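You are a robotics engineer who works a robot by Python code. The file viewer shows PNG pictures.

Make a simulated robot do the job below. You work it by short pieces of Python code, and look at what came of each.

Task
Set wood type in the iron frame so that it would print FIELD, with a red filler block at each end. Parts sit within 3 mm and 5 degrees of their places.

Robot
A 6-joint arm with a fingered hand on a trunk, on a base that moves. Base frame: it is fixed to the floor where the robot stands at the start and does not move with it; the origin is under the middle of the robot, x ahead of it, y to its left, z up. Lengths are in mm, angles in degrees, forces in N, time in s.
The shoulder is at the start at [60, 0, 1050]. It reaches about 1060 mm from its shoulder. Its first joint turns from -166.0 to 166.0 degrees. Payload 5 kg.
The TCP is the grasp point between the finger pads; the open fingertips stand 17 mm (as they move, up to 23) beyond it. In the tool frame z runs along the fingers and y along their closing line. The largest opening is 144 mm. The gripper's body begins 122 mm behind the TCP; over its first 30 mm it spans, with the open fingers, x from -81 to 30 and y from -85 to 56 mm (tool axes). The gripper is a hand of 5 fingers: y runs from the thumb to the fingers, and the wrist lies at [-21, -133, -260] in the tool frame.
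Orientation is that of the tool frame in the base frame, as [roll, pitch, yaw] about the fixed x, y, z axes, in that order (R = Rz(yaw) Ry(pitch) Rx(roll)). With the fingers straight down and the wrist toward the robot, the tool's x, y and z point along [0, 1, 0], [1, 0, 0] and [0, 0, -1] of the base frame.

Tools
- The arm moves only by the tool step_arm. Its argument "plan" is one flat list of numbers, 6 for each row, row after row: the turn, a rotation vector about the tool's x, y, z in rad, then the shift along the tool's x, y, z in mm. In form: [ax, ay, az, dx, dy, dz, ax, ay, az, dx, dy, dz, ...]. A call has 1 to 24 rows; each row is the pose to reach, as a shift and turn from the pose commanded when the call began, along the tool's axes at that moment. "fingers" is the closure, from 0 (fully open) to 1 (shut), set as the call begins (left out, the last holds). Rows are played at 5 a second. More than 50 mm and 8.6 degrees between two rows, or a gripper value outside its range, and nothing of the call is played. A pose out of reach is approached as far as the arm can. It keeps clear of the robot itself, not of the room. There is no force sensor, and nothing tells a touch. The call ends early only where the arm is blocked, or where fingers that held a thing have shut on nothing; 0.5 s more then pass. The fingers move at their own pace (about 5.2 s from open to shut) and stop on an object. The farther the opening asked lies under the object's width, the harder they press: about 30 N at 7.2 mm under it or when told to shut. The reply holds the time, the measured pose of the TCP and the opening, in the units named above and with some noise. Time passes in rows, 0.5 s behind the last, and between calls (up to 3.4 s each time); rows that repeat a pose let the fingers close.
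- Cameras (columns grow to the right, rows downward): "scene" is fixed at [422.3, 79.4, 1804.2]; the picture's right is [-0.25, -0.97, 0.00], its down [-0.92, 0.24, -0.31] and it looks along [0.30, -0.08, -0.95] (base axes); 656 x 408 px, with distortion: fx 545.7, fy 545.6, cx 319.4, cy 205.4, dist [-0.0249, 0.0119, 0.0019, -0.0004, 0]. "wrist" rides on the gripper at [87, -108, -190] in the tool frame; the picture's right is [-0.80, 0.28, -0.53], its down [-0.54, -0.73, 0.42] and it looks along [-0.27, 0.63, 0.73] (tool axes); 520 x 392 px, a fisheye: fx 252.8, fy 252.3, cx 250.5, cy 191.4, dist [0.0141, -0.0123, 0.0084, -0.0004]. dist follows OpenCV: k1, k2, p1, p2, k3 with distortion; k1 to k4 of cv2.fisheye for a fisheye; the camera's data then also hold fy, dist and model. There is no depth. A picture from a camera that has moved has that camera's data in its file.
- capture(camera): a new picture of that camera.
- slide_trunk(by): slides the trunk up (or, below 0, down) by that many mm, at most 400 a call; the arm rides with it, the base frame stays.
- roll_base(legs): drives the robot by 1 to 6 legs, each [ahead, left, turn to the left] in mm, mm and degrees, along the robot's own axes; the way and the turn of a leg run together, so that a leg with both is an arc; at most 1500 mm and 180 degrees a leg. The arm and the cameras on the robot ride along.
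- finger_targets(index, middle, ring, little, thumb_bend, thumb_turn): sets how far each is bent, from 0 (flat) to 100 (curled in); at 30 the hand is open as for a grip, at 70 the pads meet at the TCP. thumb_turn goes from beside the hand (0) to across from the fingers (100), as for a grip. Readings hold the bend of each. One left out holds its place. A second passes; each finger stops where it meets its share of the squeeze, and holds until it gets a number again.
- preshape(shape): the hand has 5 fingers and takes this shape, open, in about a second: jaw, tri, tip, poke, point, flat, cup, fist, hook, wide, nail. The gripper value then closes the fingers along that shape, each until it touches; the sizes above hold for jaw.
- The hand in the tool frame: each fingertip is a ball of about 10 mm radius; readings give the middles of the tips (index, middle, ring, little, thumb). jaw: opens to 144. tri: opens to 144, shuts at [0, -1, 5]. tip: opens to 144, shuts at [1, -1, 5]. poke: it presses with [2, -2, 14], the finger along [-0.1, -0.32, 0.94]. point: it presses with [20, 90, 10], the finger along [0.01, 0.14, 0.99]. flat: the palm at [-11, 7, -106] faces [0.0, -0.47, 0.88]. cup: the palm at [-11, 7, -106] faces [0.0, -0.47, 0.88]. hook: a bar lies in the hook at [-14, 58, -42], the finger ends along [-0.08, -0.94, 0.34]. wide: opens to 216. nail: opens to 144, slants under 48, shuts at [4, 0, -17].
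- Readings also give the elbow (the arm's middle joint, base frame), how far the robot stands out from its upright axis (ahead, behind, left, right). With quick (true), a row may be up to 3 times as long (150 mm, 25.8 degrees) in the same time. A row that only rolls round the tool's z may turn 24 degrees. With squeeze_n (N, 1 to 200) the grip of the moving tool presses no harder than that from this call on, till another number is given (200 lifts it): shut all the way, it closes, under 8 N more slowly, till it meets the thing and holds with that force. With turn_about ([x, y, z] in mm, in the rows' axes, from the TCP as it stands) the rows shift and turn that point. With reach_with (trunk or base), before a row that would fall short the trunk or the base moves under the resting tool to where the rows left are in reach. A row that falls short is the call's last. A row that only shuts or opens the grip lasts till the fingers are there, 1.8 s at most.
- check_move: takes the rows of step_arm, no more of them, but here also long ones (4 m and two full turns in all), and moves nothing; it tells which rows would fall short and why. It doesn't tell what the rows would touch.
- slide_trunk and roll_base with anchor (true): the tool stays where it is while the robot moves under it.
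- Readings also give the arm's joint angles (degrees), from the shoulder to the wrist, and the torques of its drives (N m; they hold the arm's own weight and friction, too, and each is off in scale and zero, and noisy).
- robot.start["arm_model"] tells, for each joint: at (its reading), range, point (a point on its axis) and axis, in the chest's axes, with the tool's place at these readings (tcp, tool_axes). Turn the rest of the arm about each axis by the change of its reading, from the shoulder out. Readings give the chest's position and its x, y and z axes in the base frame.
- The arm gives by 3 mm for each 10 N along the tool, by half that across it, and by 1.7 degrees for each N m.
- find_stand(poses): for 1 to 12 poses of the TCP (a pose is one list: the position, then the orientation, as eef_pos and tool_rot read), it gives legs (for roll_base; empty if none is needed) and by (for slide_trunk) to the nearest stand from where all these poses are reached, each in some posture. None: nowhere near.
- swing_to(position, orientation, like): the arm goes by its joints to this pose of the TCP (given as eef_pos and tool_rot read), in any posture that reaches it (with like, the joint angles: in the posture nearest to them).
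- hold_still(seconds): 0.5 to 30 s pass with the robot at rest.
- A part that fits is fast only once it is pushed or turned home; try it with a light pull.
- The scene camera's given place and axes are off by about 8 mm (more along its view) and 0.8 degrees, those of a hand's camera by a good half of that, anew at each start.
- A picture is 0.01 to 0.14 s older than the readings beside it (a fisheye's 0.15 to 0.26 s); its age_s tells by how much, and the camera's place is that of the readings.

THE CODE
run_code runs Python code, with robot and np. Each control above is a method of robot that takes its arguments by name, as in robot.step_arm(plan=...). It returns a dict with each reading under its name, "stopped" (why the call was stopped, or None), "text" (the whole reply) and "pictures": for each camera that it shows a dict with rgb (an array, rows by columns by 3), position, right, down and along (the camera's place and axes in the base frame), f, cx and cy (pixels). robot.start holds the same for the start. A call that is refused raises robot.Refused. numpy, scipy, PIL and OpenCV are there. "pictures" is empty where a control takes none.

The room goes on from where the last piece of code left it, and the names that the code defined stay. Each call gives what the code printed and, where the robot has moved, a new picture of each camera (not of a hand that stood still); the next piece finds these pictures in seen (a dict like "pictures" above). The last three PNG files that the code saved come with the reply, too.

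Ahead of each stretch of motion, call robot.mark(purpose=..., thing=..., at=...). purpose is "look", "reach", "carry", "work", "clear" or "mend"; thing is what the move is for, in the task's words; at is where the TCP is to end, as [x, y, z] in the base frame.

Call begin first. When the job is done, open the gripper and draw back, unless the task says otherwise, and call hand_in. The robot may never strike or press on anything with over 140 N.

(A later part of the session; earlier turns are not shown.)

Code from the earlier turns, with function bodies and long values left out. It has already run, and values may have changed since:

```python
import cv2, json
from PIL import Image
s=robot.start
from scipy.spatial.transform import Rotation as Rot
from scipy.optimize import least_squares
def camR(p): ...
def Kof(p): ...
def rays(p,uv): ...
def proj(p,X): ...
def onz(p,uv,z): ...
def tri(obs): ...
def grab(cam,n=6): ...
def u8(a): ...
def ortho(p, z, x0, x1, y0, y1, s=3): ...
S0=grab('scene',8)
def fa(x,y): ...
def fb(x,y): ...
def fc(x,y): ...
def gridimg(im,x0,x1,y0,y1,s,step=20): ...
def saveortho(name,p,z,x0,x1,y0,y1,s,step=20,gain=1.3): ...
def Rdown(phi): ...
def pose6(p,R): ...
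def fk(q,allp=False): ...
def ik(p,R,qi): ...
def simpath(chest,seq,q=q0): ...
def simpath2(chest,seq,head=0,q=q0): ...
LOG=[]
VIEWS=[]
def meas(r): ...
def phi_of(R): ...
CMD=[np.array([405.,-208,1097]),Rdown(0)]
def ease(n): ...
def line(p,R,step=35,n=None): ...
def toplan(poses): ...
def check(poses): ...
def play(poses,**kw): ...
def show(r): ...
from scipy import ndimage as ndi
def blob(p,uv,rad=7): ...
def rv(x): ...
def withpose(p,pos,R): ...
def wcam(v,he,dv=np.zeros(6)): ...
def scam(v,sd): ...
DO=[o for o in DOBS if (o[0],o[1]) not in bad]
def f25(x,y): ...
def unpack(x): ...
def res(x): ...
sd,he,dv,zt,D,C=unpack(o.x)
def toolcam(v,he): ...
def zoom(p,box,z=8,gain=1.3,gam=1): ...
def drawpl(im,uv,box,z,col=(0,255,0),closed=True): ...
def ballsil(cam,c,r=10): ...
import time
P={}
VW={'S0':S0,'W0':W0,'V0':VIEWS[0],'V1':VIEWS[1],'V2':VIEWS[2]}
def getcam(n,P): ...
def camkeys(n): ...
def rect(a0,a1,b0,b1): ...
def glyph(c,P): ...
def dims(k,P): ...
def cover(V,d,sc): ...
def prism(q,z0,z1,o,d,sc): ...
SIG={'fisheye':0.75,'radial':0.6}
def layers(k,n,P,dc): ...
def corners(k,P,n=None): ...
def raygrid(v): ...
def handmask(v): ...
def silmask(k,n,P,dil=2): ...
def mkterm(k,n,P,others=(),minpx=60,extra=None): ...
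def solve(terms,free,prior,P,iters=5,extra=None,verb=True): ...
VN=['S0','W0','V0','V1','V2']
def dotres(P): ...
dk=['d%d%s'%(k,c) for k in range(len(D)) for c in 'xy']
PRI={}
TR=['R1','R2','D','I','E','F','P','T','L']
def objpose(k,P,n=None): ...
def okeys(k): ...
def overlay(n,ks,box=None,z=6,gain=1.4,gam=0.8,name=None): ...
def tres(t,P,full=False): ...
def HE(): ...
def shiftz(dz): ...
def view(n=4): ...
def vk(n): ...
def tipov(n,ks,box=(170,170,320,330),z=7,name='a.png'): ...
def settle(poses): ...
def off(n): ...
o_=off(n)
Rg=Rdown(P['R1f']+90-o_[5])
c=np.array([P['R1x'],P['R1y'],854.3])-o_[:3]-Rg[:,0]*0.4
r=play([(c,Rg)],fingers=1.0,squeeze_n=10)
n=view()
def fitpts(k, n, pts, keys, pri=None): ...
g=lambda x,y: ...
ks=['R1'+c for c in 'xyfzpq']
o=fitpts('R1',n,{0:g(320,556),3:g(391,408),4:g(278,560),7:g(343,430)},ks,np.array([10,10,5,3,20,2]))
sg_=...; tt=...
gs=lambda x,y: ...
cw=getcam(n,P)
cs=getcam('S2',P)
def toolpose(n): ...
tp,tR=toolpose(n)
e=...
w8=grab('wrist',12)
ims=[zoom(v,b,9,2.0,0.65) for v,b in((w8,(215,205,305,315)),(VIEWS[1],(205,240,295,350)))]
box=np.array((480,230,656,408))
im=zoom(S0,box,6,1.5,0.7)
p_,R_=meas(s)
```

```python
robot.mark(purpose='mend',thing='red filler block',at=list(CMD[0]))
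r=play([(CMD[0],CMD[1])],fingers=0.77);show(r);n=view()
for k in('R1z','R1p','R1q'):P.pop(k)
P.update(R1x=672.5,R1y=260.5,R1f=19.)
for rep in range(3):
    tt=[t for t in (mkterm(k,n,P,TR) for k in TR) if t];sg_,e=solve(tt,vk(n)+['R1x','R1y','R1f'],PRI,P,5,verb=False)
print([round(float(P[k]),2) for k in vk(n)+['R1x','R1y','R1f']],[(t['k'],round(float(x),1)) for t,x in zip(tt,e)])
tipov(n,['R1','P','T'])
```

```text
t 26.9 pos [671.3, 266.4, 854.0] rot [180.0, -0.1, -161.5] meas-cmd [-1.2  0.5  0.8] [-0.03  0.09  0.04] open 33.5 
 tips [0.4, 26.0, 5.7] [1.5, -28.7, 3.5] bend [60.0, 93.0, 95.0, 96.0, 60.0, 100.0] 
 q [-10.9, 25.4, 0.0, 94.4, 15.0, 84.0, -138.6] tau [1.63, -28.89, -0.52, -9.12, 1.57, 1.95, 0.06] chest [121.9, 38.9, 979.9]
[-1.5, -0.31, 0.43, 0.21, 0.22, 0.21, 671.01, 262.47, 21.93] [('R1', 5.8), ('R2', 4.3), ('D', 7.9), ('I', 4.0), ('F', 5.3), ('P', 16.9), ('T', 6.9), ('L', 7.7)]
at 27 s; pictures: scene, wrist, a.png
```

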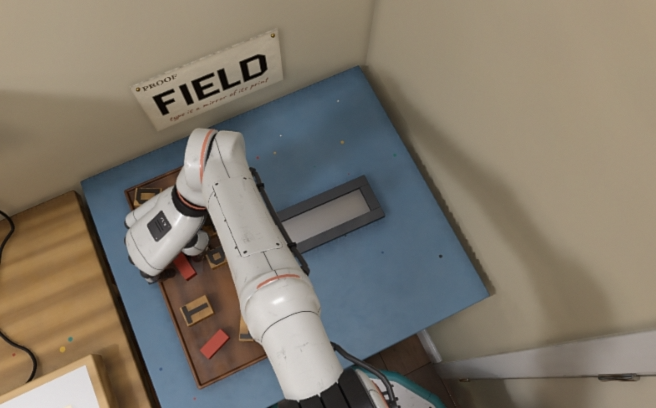

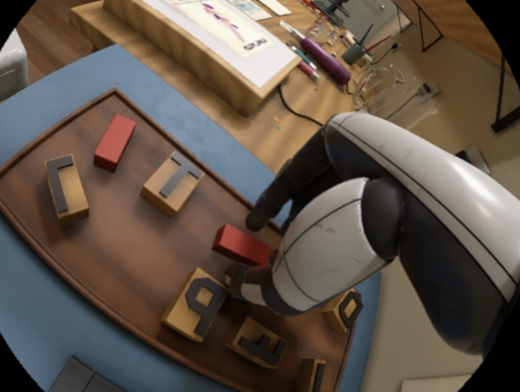

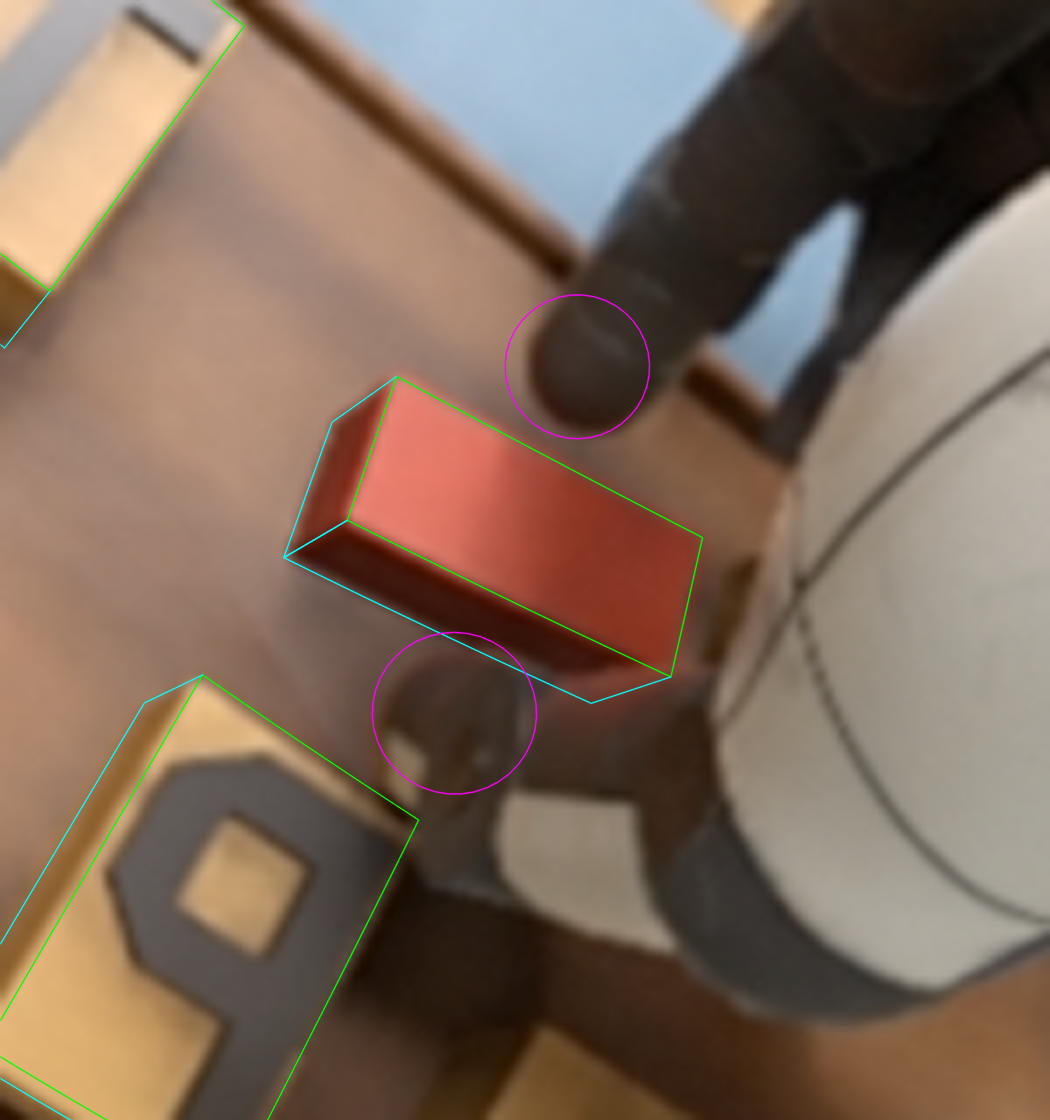

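```python
Rg=Rdown(P['R1f']+90-0.2);c=CMD[0]+Rg[:,1]*1.5-Rg[:,0]*2.0
robot.mark(purpose='mend',thing='red filler block',at=[c[0],c[1],843])
tau0=np.array(r['joint torques'])
for i,z in enumerate((846,842.5,839.5)):
    c[2]=z
    r=play(settle([(c.copy(),Rg)]),**({'fingers':0.795} if i==0 else {}));show(r)
    if r['joint torques'][1]-tau0[1]>1.5: break
n=view()
for rep in range(3):
    tt=[t for t in (mkterm(k,n,P,TR) for k in TR) if t];sg_,e=solve(tt,vk(n)+['R1x','R1y','R1f','Px','Py','Pf'],PRI,P,5,verb=False)
print([round(float(P[k]),2) for k in vk(n)+['R1x','R1y','R1f','Px','Py','Pf']],[(t['k'],round(float(x),1)) for t,x in zip(tt,e)])
tipov(n,['R1','P','T'])
```

```text
t 27.8 pos [673.4, 268.6, 844.9] rot [-180.0, -0.1, -158.4] meas-cmd [-0.4  0.6 -1.1] [-0.04  0.09 -0.13] open 30.1 
 tips [1.0, 24.1, 6.0] [0.2, -25.9, 3.9] bend [62.0, 93.0, 95.0, 96.0, 62.0, 100.0] 
 q [-11.3, 27.1, 0.0, 92.9, 13.6, 85.7, -141.2] tau [1.92, -29.19, -0.7, -9.48, 1.56, 2.06, 0.2] chest [121.9, 38.9, 979.9]
t 28.7 pos [672.8, 267.4, 842.9] rot [-180.0, -0.1, -158.5] meas-cmd [-1.  -0.6  0.4] [-0.04  0.09 -0.23] open 32.6 
 tips [2.6, 23.4, 5.1] [0.2, -25.9, 3.9] bend [62.0, 93.0, 95.0, 96.0, 62.0, 100.0] 
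 q [-11.3, 27.4, 0.0, 92.9, 13.8, 85.3, -141.2] tau [1.37, -28.93, -0.41, -9.34, 1.33, 1.8, 0.21] chest [121.8, 38.9, 980.0]
!!! time: 30.2
eef_pos: [672.8, 266.7, 842.7]
tool_rot: [179.9, -0.1, -158.5]
opening: 31.8
shape: tip
bend: [60.0, 93.0, 95.0, 96.0, 61.0, 100.0]
fingertips: [[-0.1, 26.3, 5.7], [-13.5, -5.6, -65.5], [-35.1, -10.0, -79.0], [-52.3, -12.0, -87.4], [-0.5, -28.7, 3.9]]
joint angles: [-11.3, 27.5, 0.0, 92.7, 13.8, 85.6, -141.3]
joint torques: [1.78, -29.5, -0.57, -8.72, 1.39, 1.7, 0.15]
elbow: [374.4, 77.7, 1277.6]
joints allow a turn about the tool's z of: [70.0, -30.0]
trunk travel left (down, up): [-390.0, 200.0]
robot x, y, heading: [122.1, 37.5, -0.0]
stands out: [690.0, 319.0, 319.0, 319.0]
chest position: [121.9, 38.9, 979.8]
chest axes: [[1.0, 0.0018, -0.0011], [-0.0018, 1.0, -0.0009], [0.0011, 0.0009, 1.0]]
stopped in row 2: the held thing left the tool; the commanded pose is now the measured one
Traceback (most recent call last):
  File "code26", line 7, in <module>
    r=play(settle([(c.copy(),Rg)]),**({'fingers':0.795} if i==0 else {}));show(r)
  File "code10", line 9, in play
    if r['stopped'] or 'out of reach' in r['text']: print('!!!',r['text']); raise RuntimeError('short')
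                                                                            ^^^^^^^^^^^^^^^^^^^^^^^^^^^
RuntimeError: short
at 30 s; pictures: scene, wrist
```

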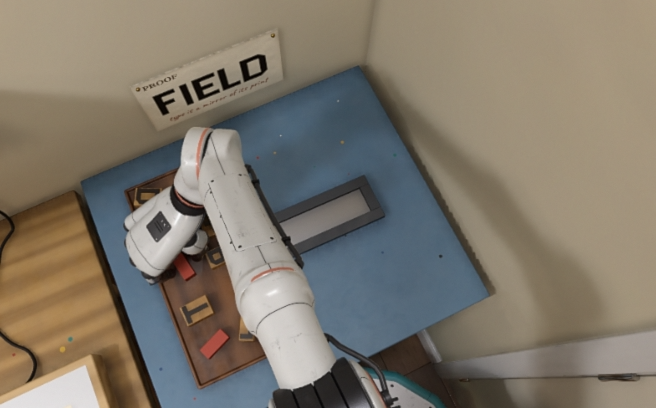

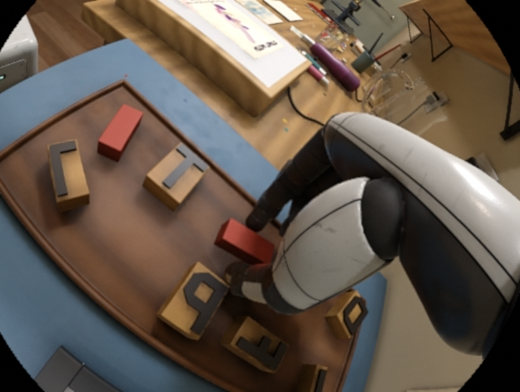

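```python
r=LOG[-1][0];CMD[0],CMD[1]=meas(r)
n=view(10)
for k in vk(n): PRI[k]=(0,PRI[k][1]*2)
for rep in range(4):
    tt=[t for t in (mkterm(k,n,P,TR) for k in TR) if t];sg_,e=solve(tt,vk(n)+['R1x','R1y','R1f','Px','Py','Pf'],PRI,P,5,verb=False)
print([round(float(P[k]),2) for k in vk(n)+['R1x','R1y','R1f','Px','Py','Pf']],[(t['k'],round(float(x),1)) for t,x in zip(tt,e)])
tipov(n,['R1','P','T'])
tp,tR=toolpose(n);print(((corners('R1',P)-tp)@tR).round(1),((corners('P',P)-tp)@tR).round(1))
ims=[zoom(v,(195,185,295,315),5,2.0,0.65) for v in(LOG[-3][0]['pictures']['wrist'],LOG[-2][0]['pictures']['wrist'],VW[n])]
Image.fromarray(np.hstack(ims)).save('b.png')
VW['S2']=grab('scene',2);cs=getcam('S2',P)
box=np.array((160,235,230,300));im=zoom(cs,box,14,2.2,0.6)
for t in VW[n]['tips']: drawpl(im,ballsil(cs,tp+tR@np.array(t)),box,14,(255,0,255))
Image.fromarray(im).save('c.png')
```

```text
[-0.53, 0.24, 2.03, 0.37, 0.31, 0.23, 670.82, 263.65, 21.48, 672.06, 193.57, 100.61] [('R1', 6.2), ('R2', 4.0), ('D', 8.1), ('I', 4.2), ('F', 5.5), ('P', 8.3), ('T', 8.6), ('L', 6.8)]
[[ 27.  -12.8  -9.3]
 [-21.7 -13.   -9.5]
 [-21.8   7.9  -9.3]
 [ 26.9   8.1  -9.1]
 [ 26.9 -12.9   9.8]
 [-21.8 -13.2   9.6]
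 [-21.8   7.7   9.8]
 [ 26.8   7.9  10. ]] [[ 17.1 -94.7 -10.9]
 [  7.7 -47.1 -10.5]
 [ 37.8 -41.2 -10.3]
 [ 47.1 -88.8 -10.7]
 [ 17.  -94.9   9. ]
 [  7.6 -47.3   9.4]
 [ 37.7 -41.4   9.6]
 [ 47.  -89.    9.1]]
Traceback (most recent call last):
  File "code27", line 10, in <module>
    ims=[zoom(v,(195,185,295,315),5,2.0,0.65) for v in(LOG[-3][0]['pictures']['wrist'],LOG[-2][0]['pictures']['wrist'],VW[n])]
                                                       ~~~~~~~~~~~~~~~~~~~~~~^^^^^^^^^
KeyError: 'wrist'
at 30 s; pictures: a.png
```

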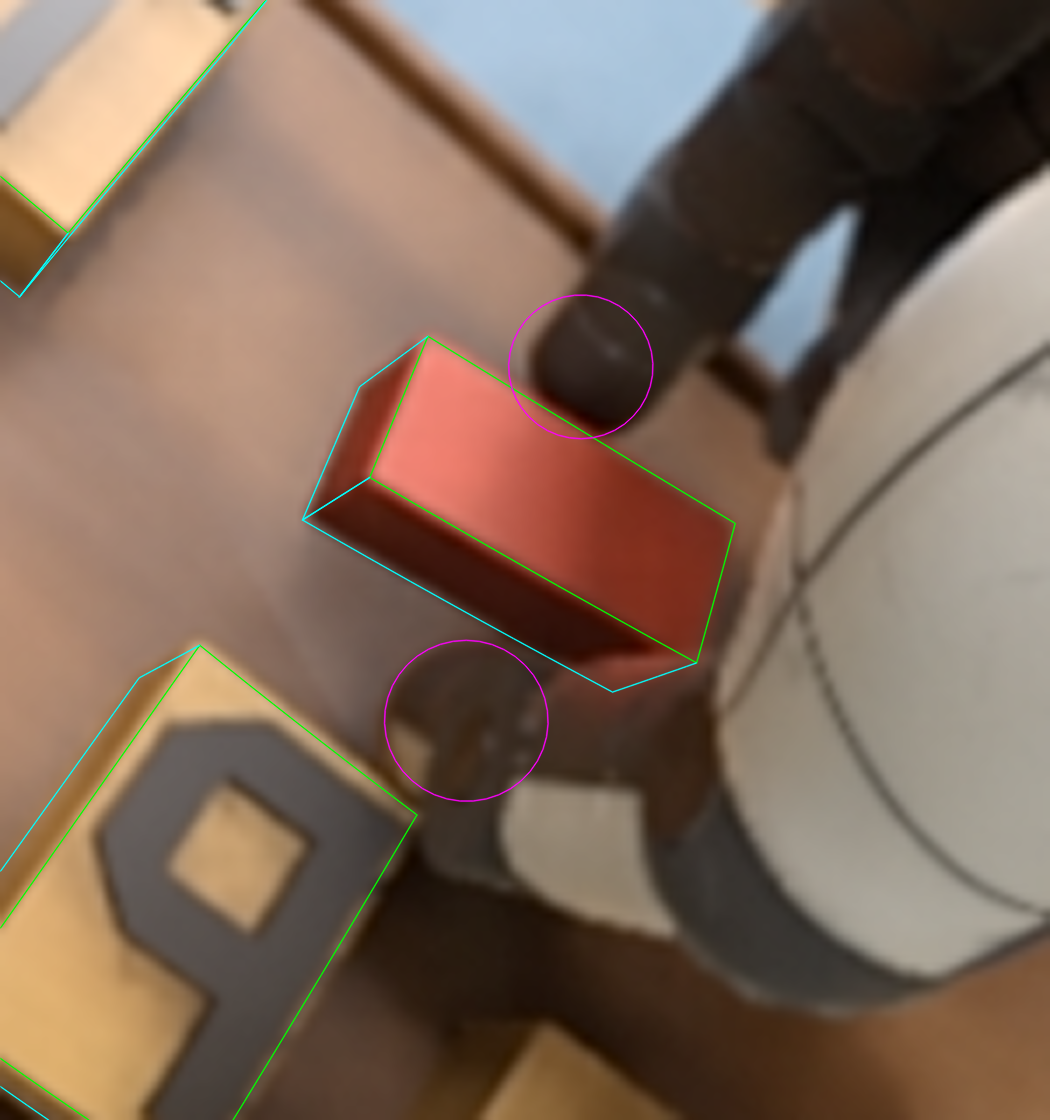

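```python
print(list(VW))
Q=dict(P);nn='V7'
for rep in range(3):
    tt=[mkterm('P',nn,Q,TR)];sg_,e=solve(tt,['Px','Py','Pf'],{},Q,5,verb=False)
print([round(float(Q[k]),2) for k in['Px','Py','Pf']],e)
ims=[]
for nn in('V4','V7','V8'):
    im=zoom(VW[nn],(215,195,285,305),8,2.2,0.6)
    for y in range(0,880,80): cv2.line(im,(0,y),(560,y),(0,255,255),1)
    for x in range(0,560,80): cv2.line(im,(x,0),(x,880),(0,255,255),1)
    ims.append(im)
Image.fromarray(np.hstack(ims)).save('b.png')
VW['S2']=grab('scene',2);cs=getcam('S2',P)
box=np.array((160,235,230,300));im=zoom(cs,box,14,2.2,0.6)
for t in VW[n]['tips']: drawpl(im,ballsil(cs,tp+tR@np.array(t)),box,14,(255,0,255))
Image.fromarray(im).save('c.png')
for r_,p_,R_ in LOG[1:]:
    a,B=fk(np.array(r_['joint angles']));CA=np.array(r_['chest axes']).T
    print(p_.round(1),(np.array(r_['eef_pos'])-p_).round(1),(CA@a+r_['chest position']-p_).round(1))
```

```text
['S0', 'W0', 'V0', 'V1', 'V2', 'V3', 'V4', 'S2', 'V5', 'V6', 'V7', 'V8']
[672.05, 193.52, 100.61] [np.float64(7.64491530582162)]
[590.  55. 965.] [-1.3 -0.1 -0.4] [-1.5  0.3  1.5]
[645. 253. 905.] [ 0.5 -0.4  0.3] [-0.   0.4 -0.5]
[644.3 254.3 876. ] [-0.1 -1.7 -0.1] [-0.1 -1.5 -0.4]
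[667.5 263.2 866. ] [ 0.2  0.4 -0.4] [-0.8 -0.2 -1.7]
[672.5 265.9 853.2] [-1.1  1.  -0.7] [-1.2  0.4 -1. ]
[672.5 265.9 853.2] [-0.7  0.2  1.5] [-0.5  0.1  2.2]
[672.5 265.9 853.2] [-1.2  0.5  0.8] [-1.1  0.4 -1.1]
[673.8 268.  846. ] [-0.4  0.6 -1.1] [-1.7 -0.1 -0.9]
[673.8 268.  842.5] [-1.  -0.6  0.4] [-0.8 -0.  -0.4]
[673.8 268.  839.5] [-1.  -1.3  3.2] [-0.6  0.7  3.2]
at 30 s; pictures: b.png, c.png
```

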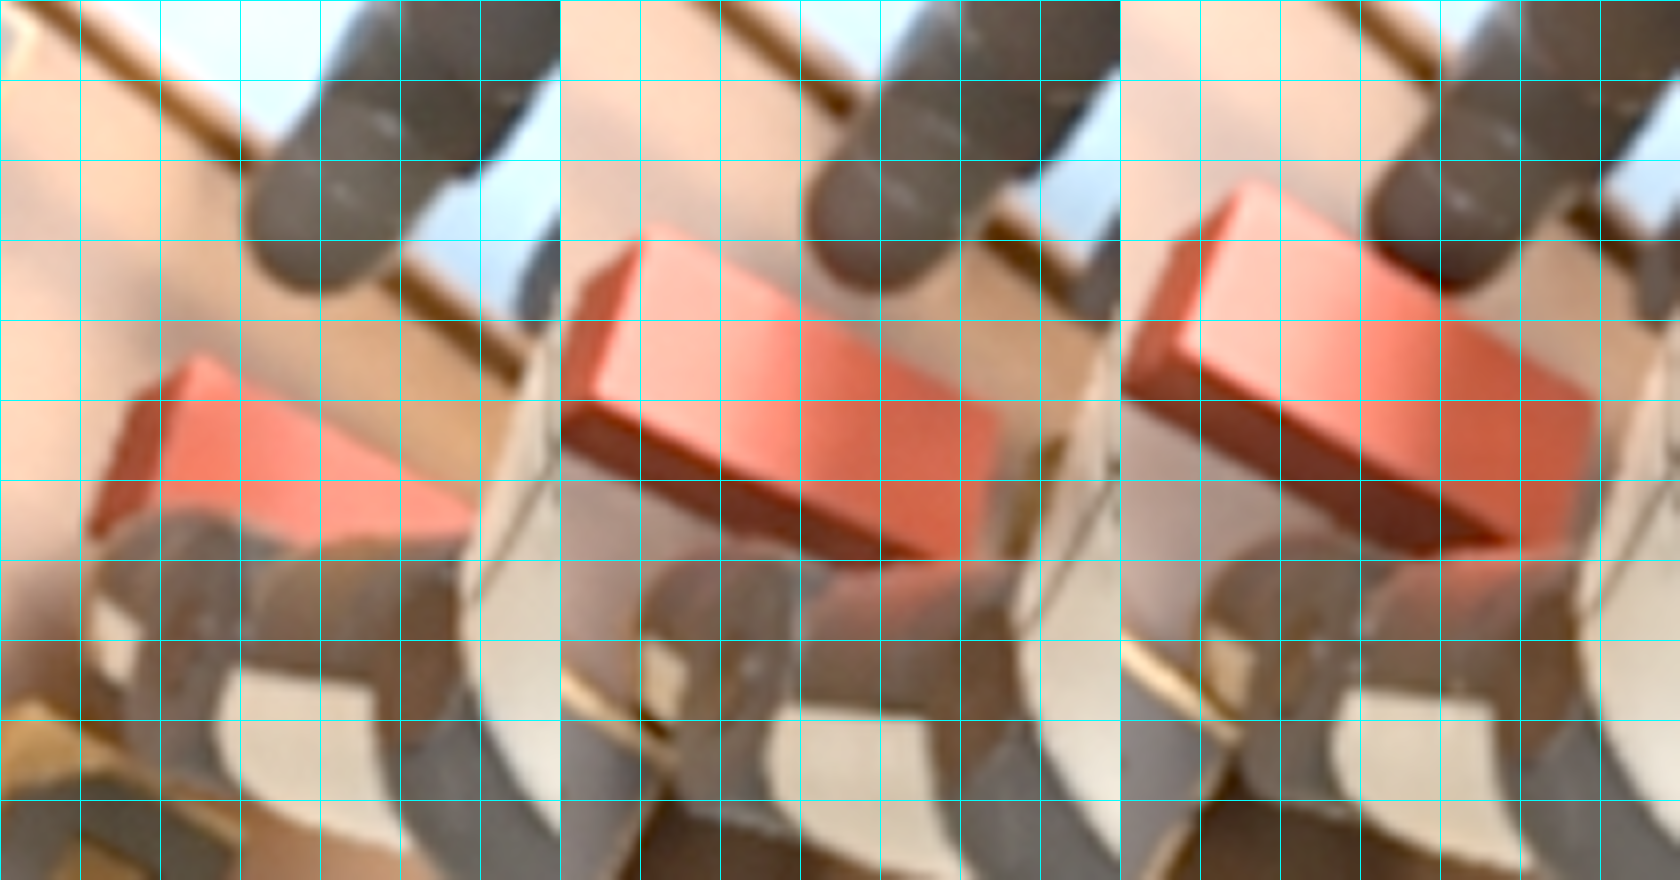

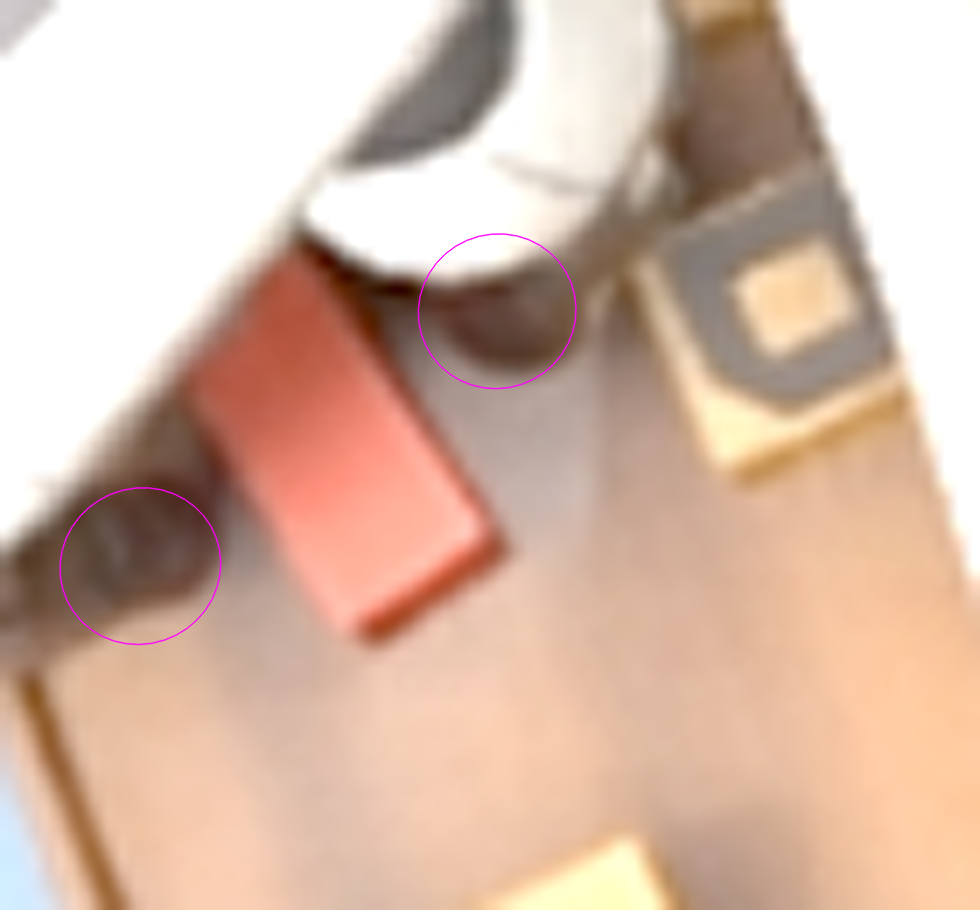

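```python
def play(poses,**kw):
    plan=toplan(poses)
    c=robot.check_move(plan=plan)
    if 'every row is in reach' not in c: raise RuntimeError(c['text'])
    r=robot.step_arm(plan=plan,**kw)
    CMD[0]=np.array(poses[-1][0],float);CMD[1]=poses[-1][1]
    bad=r['stopped'] or 'out of reach' in r['text']
    if bad: CMD[0],CMD[1]=meas(r)
    LOG.append((r,CMD[0].copy(),CMD[1].copy()))
    if bad: print('!!!',r['text']); raise RuntimeError('short')
    return r
def locate(n,ks,free=(),reps=3,pri={}):
    for rep in range(reps):
        tt=[t for t in (mkterm(k,n,P,ks) for k in ks) if t];sg_,e=solve(tt,vk(n)+list(free),{**PRI,**pri},P,4,verb=False)
    print(n,off(n).round(2),{k:(round(float(P[k]),2),round(float(sg_[k]),2)) for k in free},[(t['k'],round(float(x),1)) for t,x in zip(tt,e)])
c=CMD[0].copy();c[2]=847.5;Rg=CMD[1]
robot.mark(purpose='mend',thing='red filler block',at=list(c))
r=play([(c,Rg)]);show(r)
r=play([(c,Rg)],fingers=1.0,squeeze_n=6);show(r);n=view()
locate(n,TR,['R1x','R1y','R1f']);tipov(n,['R1','P','T'])
```

```text
t 30.9 pos [673.5, 268.1, 847.1] rot [-180.0, 0.0, -158.5] meas-cmd [ 0.7  1.4 -0.4] [-0.06 -0.13  0.  ] open 29.6 
 tips [2.5, 24.6, 6.4] [0.2, -26.4, 4.7] bend [62.0, 93.0, 95.0, 96.0, 62.0, 100.0] 
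 q [-11.3, 27.1, 0.0, 92.7, 13.5, 85.9, -141.1] tau [1.2, -29.32, -0.61, -9.51, 1.54, 2.17, 0.18] chest [121.9, 38.9, 979.9]
t 32.2 pos [673.5, 268.1, 847.0] rot [-180.0, -0.1, -158.5] meas-cmd [ 0.7  1.4 -0.5] [-0.09 -0.04  0.  ] open 19.1 
 tips [3.2, 20.0, 6.1] [0.3, -19.3, 4.1] bend [64.0, 97.0, 98.0, 100.0, 65.0, 100.0] 
 q [-11.3, 27.1, 0.0, 92.7, 13.5, 85.9, -141.1] tau [1.56, -30.0, -0.62, -9.38, 1.54, 2.1, 0.11] chest [121.9, 38.9, 979.9]
V9 [-0.45  0.75  0.73  0.22  0.2   0.16] {'R1x': (671.21, 0.09), 'R1y': (264.31, 0.15), 'R1f': (23.35, 0.45)} [('R1', 6.4), ('R2', 4.3), ('D', 8.0), ('I', 3.7), ('F', 4.7), ('P', 8.2), ('T', 7.8), ('L', 7.5)]
at 32 s; pictures: scene, wrist, a.png
```

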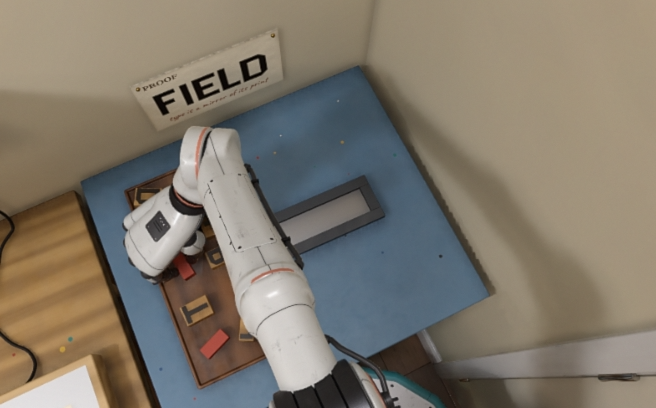

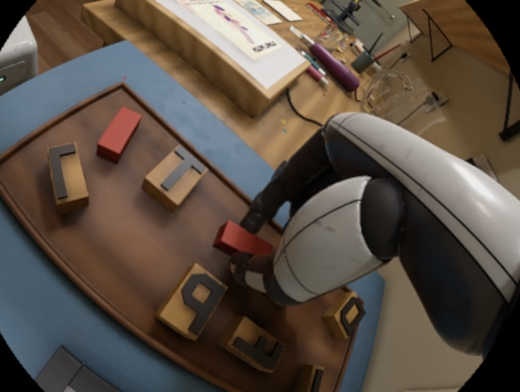

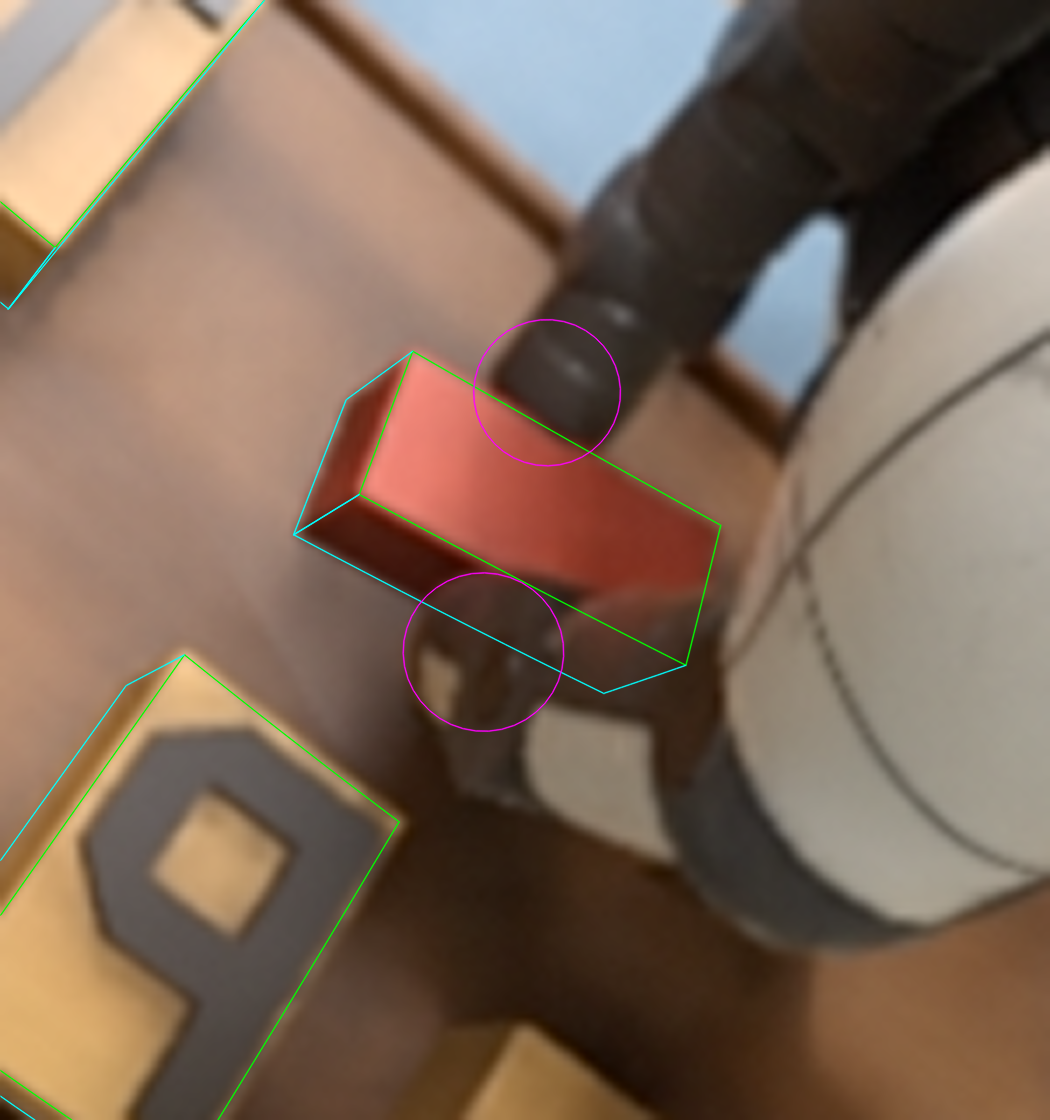

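```python
def tohand(k,n):
    p,R=objpose(k,P,n);tp,tR=toolpose(n);A=tR@Rdown(0).T;q=A.T@(p-tp);B=A.T@R
    h=k+'h';P[h+'x'],P[h+'y'],P[h+'z']=q;P[h+'f']=np.degrees(np.arctan2(B[1,0],B[0,0]))
    P[h+'p'],P[h+'q']=np.degrees(Rot.from_matrix(B@rv([0,0,-P[h+'f']])).as_rotvec())[:2]
    print(h,[round(float(P[h+c]),2) for c in 'xyzfpq'])
def slot(v,u=0):
    return np.array([P['Cx'],P['Cy'],0])+rv([0,0,P['Cf']])@np.array([u,v,0])
def placepose(h,v,zb,o=np.zeros(6),u=0):
    # commanded pose that puts the held block over slot v, its bottom zb over the bed
    ph=P['Cf']-P[h+'f'];A=rv([0,0,ph]);q=rv([o[3],o[4],0])@A@np.array([P[h+c] for c in 'xyz'])
    t=slot(v,u);t[2]=P['Cb']+zb+dims(h,P)[2]
    return t-q-o[:3],Rdown(ph-o[5])
def arc(p,R,zt,step=36,up=1.,down=1.):
    p0,R0=CMD;p=np.array(p,float);w=Rot.from_matrix(R0.T@R).as_rotvec();ang=np.degrees(np.linalg.norm(w))
    dxy=np.linalg.norm((p-p0)[:2]);e=(p-p0)*[1,1,0]/max(dxy,1e-6)
    a=np.r_[p0[:2],zt];b=np.r_[p[:2],zt];ra=min(30,dxy/2.2)
    t=np.linspace(0,1,30)[:,None];bz=lambda A,B,C:(1-t)**2*A+2*t*(1-t)*B+t*t*C
    a0=p0+(a-p0)*0.55;b0=p+(b-p)*0.3
    pts=np.vstack([np.linspace(p0,a0,10),bz(a0,a,a+e*ra),np.linspace(a+e*ra,b-e*ra,30),bz(b-e*ra,b,b0),np.linspace(b0,p,10)])
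    fr=np.clip((pts-p0)@e/max(dxy,1e-6),0,1)
    cost=np.maximum(np.linalg.norm(np.diff(pts,axis=0)*[1,1,2.],axis=1)/step,np.diff(fr)*ang/8.0);S=np.r_[0,np.cumsum(cost+1e-9)]
    n=int(np.ceil(S[-1]+1.6));wt=np.ones(n);wt[[0,-1]]=0.4;wt[[1,-2]]=0.8;ss=np.cumsum(wt)/wt.sum()*S[-1]
    return [(np.array([np.interp(x,S,pts[:,i]) for i in range(3)]),R0@Rot.from_rotvec(w*np.interp(x,S,fr)).as_matrix()) for x in ss]
tohand('R1',n);o_=off(n)
vR1=P['CL']/2-2.2-10.1
p,R=placepose('R1h',vR1,18,o_);print(p,phi_of(R))
path=settle(arc(p,R,890));print([x[0].round(0) for x in path])
robot.mark(purpose='carry',thing='red filler block',at=list(placepose('R1h',vR1,4,o_)[0]))
r=play(path);show(r);n=view(6)
TR.remove('R1')
def hk(h): return [h+c for c in 'xyzfpq']
def hpri(h,sg=(1,1,.3,2,2,2)): return {k:(P[k],x) for k,x in zip(hk(h),sg)}
locate(n,TR+['C','R1h'],hk('R1h'),pri=hpri('R1h'));tipov(n,['R1h','C'],box=(150,170,330,392),z=6)
```

```text
R1h [-2.46, 2.24, 5.76, -88.31, -0.21, 0.38]
[685.19199648  75.71697811 864.72567672] 97.84638097750593
[array([673., 267., 855.]), array([673., 267., 869.]), array([673., 258., 886.]), array([676., 224., 890.]), array([678., 188., 890.]), array([680., 152., 890.]), array([683., 116., 890.]), array([685.,  83., 886.]), array([685.,  76., 872.]), array([685.,  76., 865.]), array([685.,  76., 865.])]
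t 34.9 pos [685.9, 76.3, 863.9] rot [179.9, 0.0, -172.3] meas-cmd [ 0.7  0.6 -0.8] [ 0.1   0.01 -0.15] open 17.0 
 tips [1.1, 18.3, 5.5] [-1.6, -19.7, 3.9] bend [64.0, 100.0, 100.0, 100.0, 66.0, 100.0] 
 q [9.6, 22.7, 0.0, 96.7, 9.4, 91.0, -148.0] tau [1.63, -28.42, -0.2, -9.5, 1.52, 2.08, 0.1] chest [121.8, 38.4, 979.9]
V10 [-2.14  2.13  0.04  0.44  0.12 -0.11] {'R1hx': (-2.86, 0.26), 'R1hy': (0.47, 0.15), 'R1hz': (5.79, 0.29), 'R1hf': (-89.93, 0.61), 'R1hp': (-2.3, 0.8), 'R1hq': (-1.23, 0.91)} [('R2', 13.4), ('P', 8.1), ('T', 15.1), ('L', 6.7), ('C', 6.9), ('R1h', 7.5)]
at 35 s; pictures: scene, wrist, a.png
```

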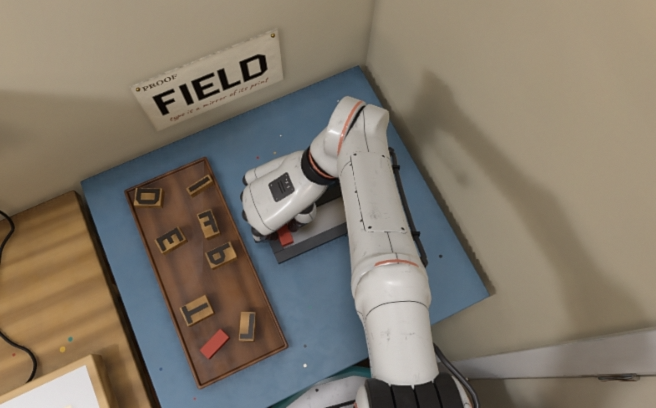

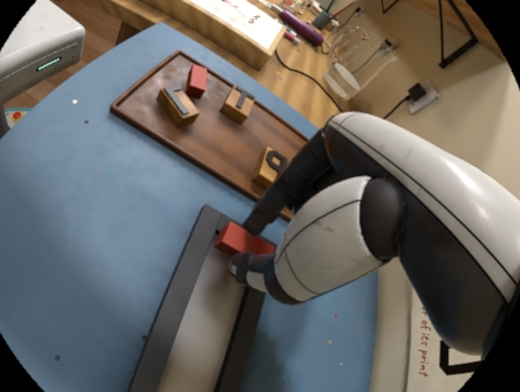

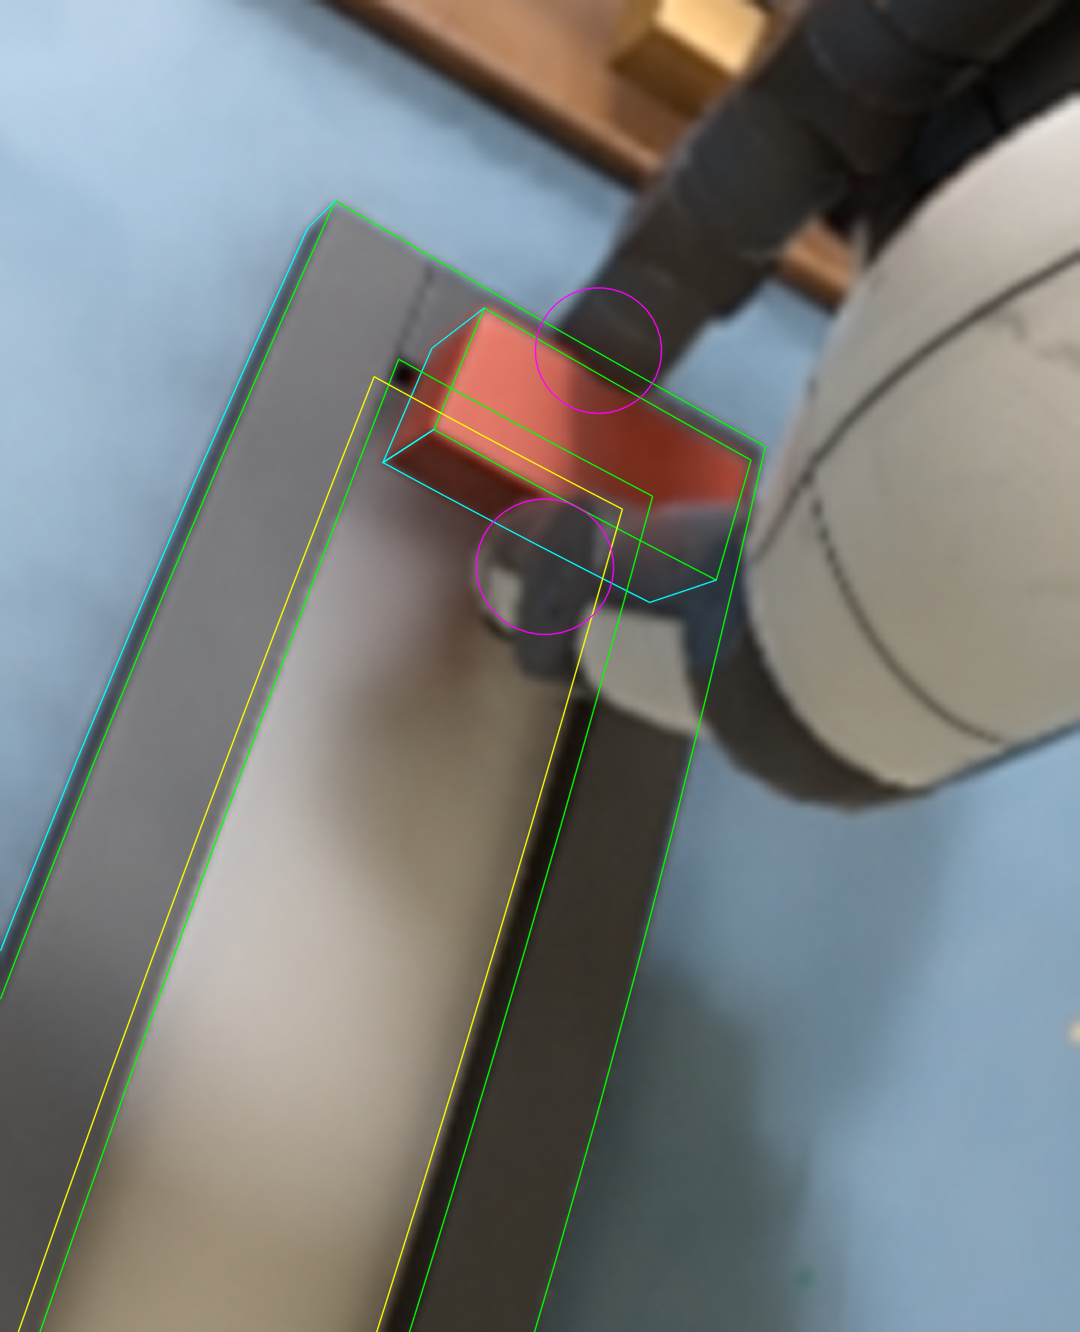

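```python
_layers=layers
P['CE']=P['CB']
def layers(k,n,P,dc):
    if k!='C': return _layers(k,n,P,dc)
    cam=getcam(n,P);p,R=objpose(k,P,n);o=R.T@(cam['position']-p);d=dc@(R.T@np.array([cam['right'],cam['down'],cam['along']]).T).T;sc=cam['f']/SIG[cam['model']]
    a,b,B,E=P['CW']/2,P['CL']/2,P['CB'],P['CB']
    t,S=prism(rect(-a-B,a+B,-b-E,b+E),P['Cb']-P['Cz'],0,o,d,sc)
    _,S2=prism(rect(-a-B,a+B,-b-E,b+E),P['zt']-P['Cz'],P['Cb']-P['Cz'],o,d,sc)
    hole=cover(np.c_[rect(-a,a,-b,b),np.zeros(4)]-o,d,sc)
    kk=o[2]/(o[2]-(P['Cb']-P['Cz']));lo=np.maximum(o[:2]+(np.array([-a,-b])-o[:2])*kk,[-a,-b]);hi=np.minimum(o[:2]+(np.array([a,b])-o[:2])*kk,[a,b])
    bed=cover(np.c_[rect(lo[0],hi[0],lo[1],hi[1]),np.zeros(4)]-o,d,sc)
    return [(1-t-sum(S)-sum(S2),2),(t-hole,2),(bed,2),(hole-bed,0),(sum(S),0),(sum(S2),0)]
P.pop('CE')
def mkterms(ks,n,P,others=None):
    out=[];others=ks if others is None else others
    for k in ks:
        t=mkterm(k,n,P,others)
        if not t: continue
        if k!='C': out.append(t);continue
        yy,xx=np.nonzero(t['m']);T=40;idx=(yy//T)*100+xx//T
        for u in np.unique(idx):
            j=idx==u
            if j.sum()<70: continue
            x=(xx[j]-xx[j].mean())/20;y=(yy[j]-yy[j].mean())/20
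            B={o:np.stack([x**a*y**b for a in range(o+1) for b in range(o+1-a)],1) for o in range(3)}
            out.append(dict(k=k,n=n,dc=t['dc'][j],I=t['I'][j],B=B,w=np.ones(j.sum())))
    return out
def locate(n,ks,free=(),reps=3,pri={},others=None):
    for rep in range(reps):
        tt=mkterms(ks,n,P,others);sg_,e=solve(tt,(vk(n) if n[0]=='V' else [])+list(free),{**PRI,**pri},P,4,verb=False)
    ee={}
    for t,x in zip(tt,e): ee.setdefault(t['k'],[]).append(x)
    print(n,off(n).round(2) if n[0]=='V' else '',{k:(round(float(P[k]),2),round(float(sg_[k]),2)) for k in free},{k:round(float(np.mean(v)),1) for k,v in ee.items()})
# specks in the new view
def adddots(n):
    if n not in VN: VN.append(n)
    c=getcam(n,P);hm=ndi.binary_dilation(handmask(c),iterations=4)
    for k in range(len(D)):
        uv=proj(c,[P['d%dx'%k],P['d%dy'%k],P['zt']])[0];b=blob(c,uv,4)
        if b is not None and b[1]>9 and not hm[int(uv[1]),int(uv[0])] and np.linalg.norm(b[0]-uv)<3.5: DO.append((VN.index(n),k,b[0]));print(n,k,(b[0]-uv).round(1),round(b[1]))
adddots('V10');adddots('V9');adddots('V5')
P.update(P0x=672.1,P0y=195.31,P0f=101.74,R0x=644.45,R0y=251.21,R0f=17.09)
STAT=['R2','D','I','E','F','T','L']
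BA={'S0':STAT+['P0','R0','C'],'V0':STAT+['P0','R0','C'],'V1':STAT+['P0','R0','C'],'V2':STAT+['P0','R0','C'],'V5':STAT+['P0','C'],'V9':STAT+['P','R1','C'],'V10':STAT+['P','C']}
OTH={'V5':['R1'],'V10':['R1h']}
for nn in('V0','V1','V2','V5','V9','V10'):
    mu=[.6,.8,-.4,0,-.05,-.05] if nn in('V9','V10') else [-.5,0,-.3,-.05,.13,-.04]
    for i in range(6): PRI[nn+'_%d'%i]=(mu[i],[.5,.5,.5,.12,.12,.12][i]*(4 if nn in('V1','V2') else 1))
PRI['he0']=(0,5);PRI['he1']=(0,5)
def bundle(reps=2):
    keys=set(dk+['zt'])
    for nn in VN: keys|=set(camkeys(nn))
    for nn,ks in BA.items():
        keys|=set(camkeys(nn))
        for k in ks: keys|=set(okeys(k))
    fr=[k for k in P if k in keys]
    for rep in range(reps):
        terms=sum([mkterms(ks,nn,P,ks+OTH.get(nn,[])) for nn,ks in BA.items()],[])
        sg,rm=solve(terms,fr,PRI,P,5,(dotres,dk+['zt']+sorted(set(sum([camkeys(x) for x in VN],[])))),verb=False)
    print({k:round(float(P[k]),2) for k in fr if k not in dk and '_' not in k})
    for nn in BA:
        if nn[0]=='V': print(nn,off(nn).round(2))
    print('dots',(dotres(P)*.25).std(),'he sig',[round(sg['he%d'%i],2) for i in range(6)],'sum',2*P['wR']+sum(P['w'+c] for c in 'FIELD'))
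shiftz(-4.7)
t0=time.time();bundle(3);print(time.time()-t0)
```

```text
V10 0 [0.2 0.5] 141
V10 1 [0.1 0.5] 79
V10 4 [0.3 0.9] 44
V10 5 [-0.2  1. ] 41
V10 6 [-0.   0.9] 45
V10 7 [-0.3  0.8] 45
V10 12 [-0.2  0.6] 11
V10 13 [-0.2  0.7] 19
V9 11 [-0.1 -0. ] 37
V9 12 [-0.4  0.4] 23
V5 11 [-0.1 -0. ] 34
V5 12 [-0.6  0.5] 12
{'sd0': -4.04, 'he0': -4.16, 'sd1': 7.99, 'he1': 5.73, 'sd2': 7.63, 'he2': 9.22, 'sd3': -0.5, 'he3': 0.32, 'sd4': 0.0, 'he4': 0.19, 'sd5': -0.54, 'he5': 0.28, 'zt': 823.98, 'ztray': 828.1, 'H': 20.08, 'HR': 19.2, 'Lb': 48.69, 'LR': 48.91, 's': 8.17, 'mt': 2.77, 'mb': 3.0, 'ms': 1.34, 'hg': 3.89, 'mid': 0.81, 'ch': 7.68, 'pb': 0.33, 'R1x': 672.52, 'R1y': 267.07, 'R1f': 23.45, 'wR': 21.02, 'R2x': 523.78, 'R2y': 238.47, 'R2f': 122.42, 'Dx': 816.48, 'Dy': 304.48, 'Df': 74.51, 'wD': 33.0, 'Ix': 816.08, 'Iy': 207.48, 'If': 110.62, 'wI': 15.8, 'Ex': 724.72, 'Ey': 279.06, 'Ef': 107.58, 'wE': 29.63, 'Fx': 737.21, 'Fy': 206.07, 'Ff': 7.56, 'wF': 26.98, 'Px': 673.61, 'Py': 195.9, 'Pf': 100.7, 'wP': 31.09, 'Tx': 587.21, 'Ty': 256.94, 'Tf': 103.15, 'wT': 34.91, 'Lx': 538.13, 'Ly': 177.19, 'Lf': -16.87, 'wL': 25.03, 'Cx': 697.7, 'Cy': -0.42, 'Cf': 9.87, 'CL': 178.86, 'CW': 50.56, 'CB': 19.77, 'Cz': 837.5, 'Cb': 828.08, 'P0x': 673.65, 'P0y': 197.65, 'P0f': 101.86, 'R0x': 645.65, 'R0y': 253.86, 'R0f': 17.22}
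V0 [-0.44 -0.12 -0.22 -0.14 -0.12  0.11]
V1 [-0.92 -0.22  0.76 -0.51 -0.01  0.07]
V2 [ 2.09  0.59 -0.23  0.27  0.14 -0.17]
V5 [ 0.35 -0.54  0.29  0.19  0.04  0.15]
V9 [ 1.32  1.08 -0.25  0.15  0.06  0.05]
V10 [-0.51  1.68 -0.97  0.31  0.03 -0.13]
dots 0.1121726024370157 he sig [np.float64(0.43), np.float64(0.38), np.float64(0.29), np.float64(0.04), np.float64(0.05), np.float64(0.08)] sum 172.4845963091998
52.04313087463379
at 35 s; pictures: none, as the robot has not moved
```

```python
tohand('R1','V9')
def inframe(k,n=None):
    p,R=objpose(k,P,n);A=rv([0,0,P['Cf']]);c0=np.array([P['Cx'],P['Cy'],P['Cb']]);X=(corners(k,P,n)-c0)@A;B=A.T@R
    print(k,'top',X[:4].mean(0).round(2),'bottom',X[4:].mean(0).round(2),'rpy',Rot.from_matrix(B).as_euler('xyz',degrees=True).round(2))
    return X
locate('V10',['C','R1h'],hk('R1h'),pri=hpri('R1h',(1.5,1.5,.3,3,3,3)));inframe('R1h','V10');print(P['CL']/2-2.2-10.1)
tipov('V10',['R1h','C'],box=(180,190,300,330),z=9)
VW['S3']=grab('scene',4);overlay('S3',['C'],box=(255,200,325,270),z=14,name='b.png')
im=overlay('S3',['C'],box=(255,200,325,270),z=14);X=corners('R1h',P,'V10')
for a in(X[:4],X[4:]): drawpl(im,proj(getcam('S3',P),a),np.array((255,200,325,270)),14,(255,0,255))
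Image.fromarray(im).save('b.png')
```

```text
R1h [-0.06, 1.76, 0.05, -88.11, -0.1, 0.26]
V10 [-0.52  1.57 -0.79  0.12  0.1  -0.2 ] {'R1hx': (-0.46, 0.27), 'R1hy': (-0.09, 0.16), 'R1hz': (0.06, 0.3), 'R1hf': (-90.02, 0.63), 'R1hp': (-2.73, 0.84), 'R1hq': (-1.46, 0.98)} {'C': 2.2, 'R1h': 7.5}
R1h top [ 0.55 78.33 35.91] bottom [ 1.45 78.83 16.74] rpy [ 1.6  -2.64 -2.28]
77.13107527046354
at 35 s; pictures: a.png, b.png
```

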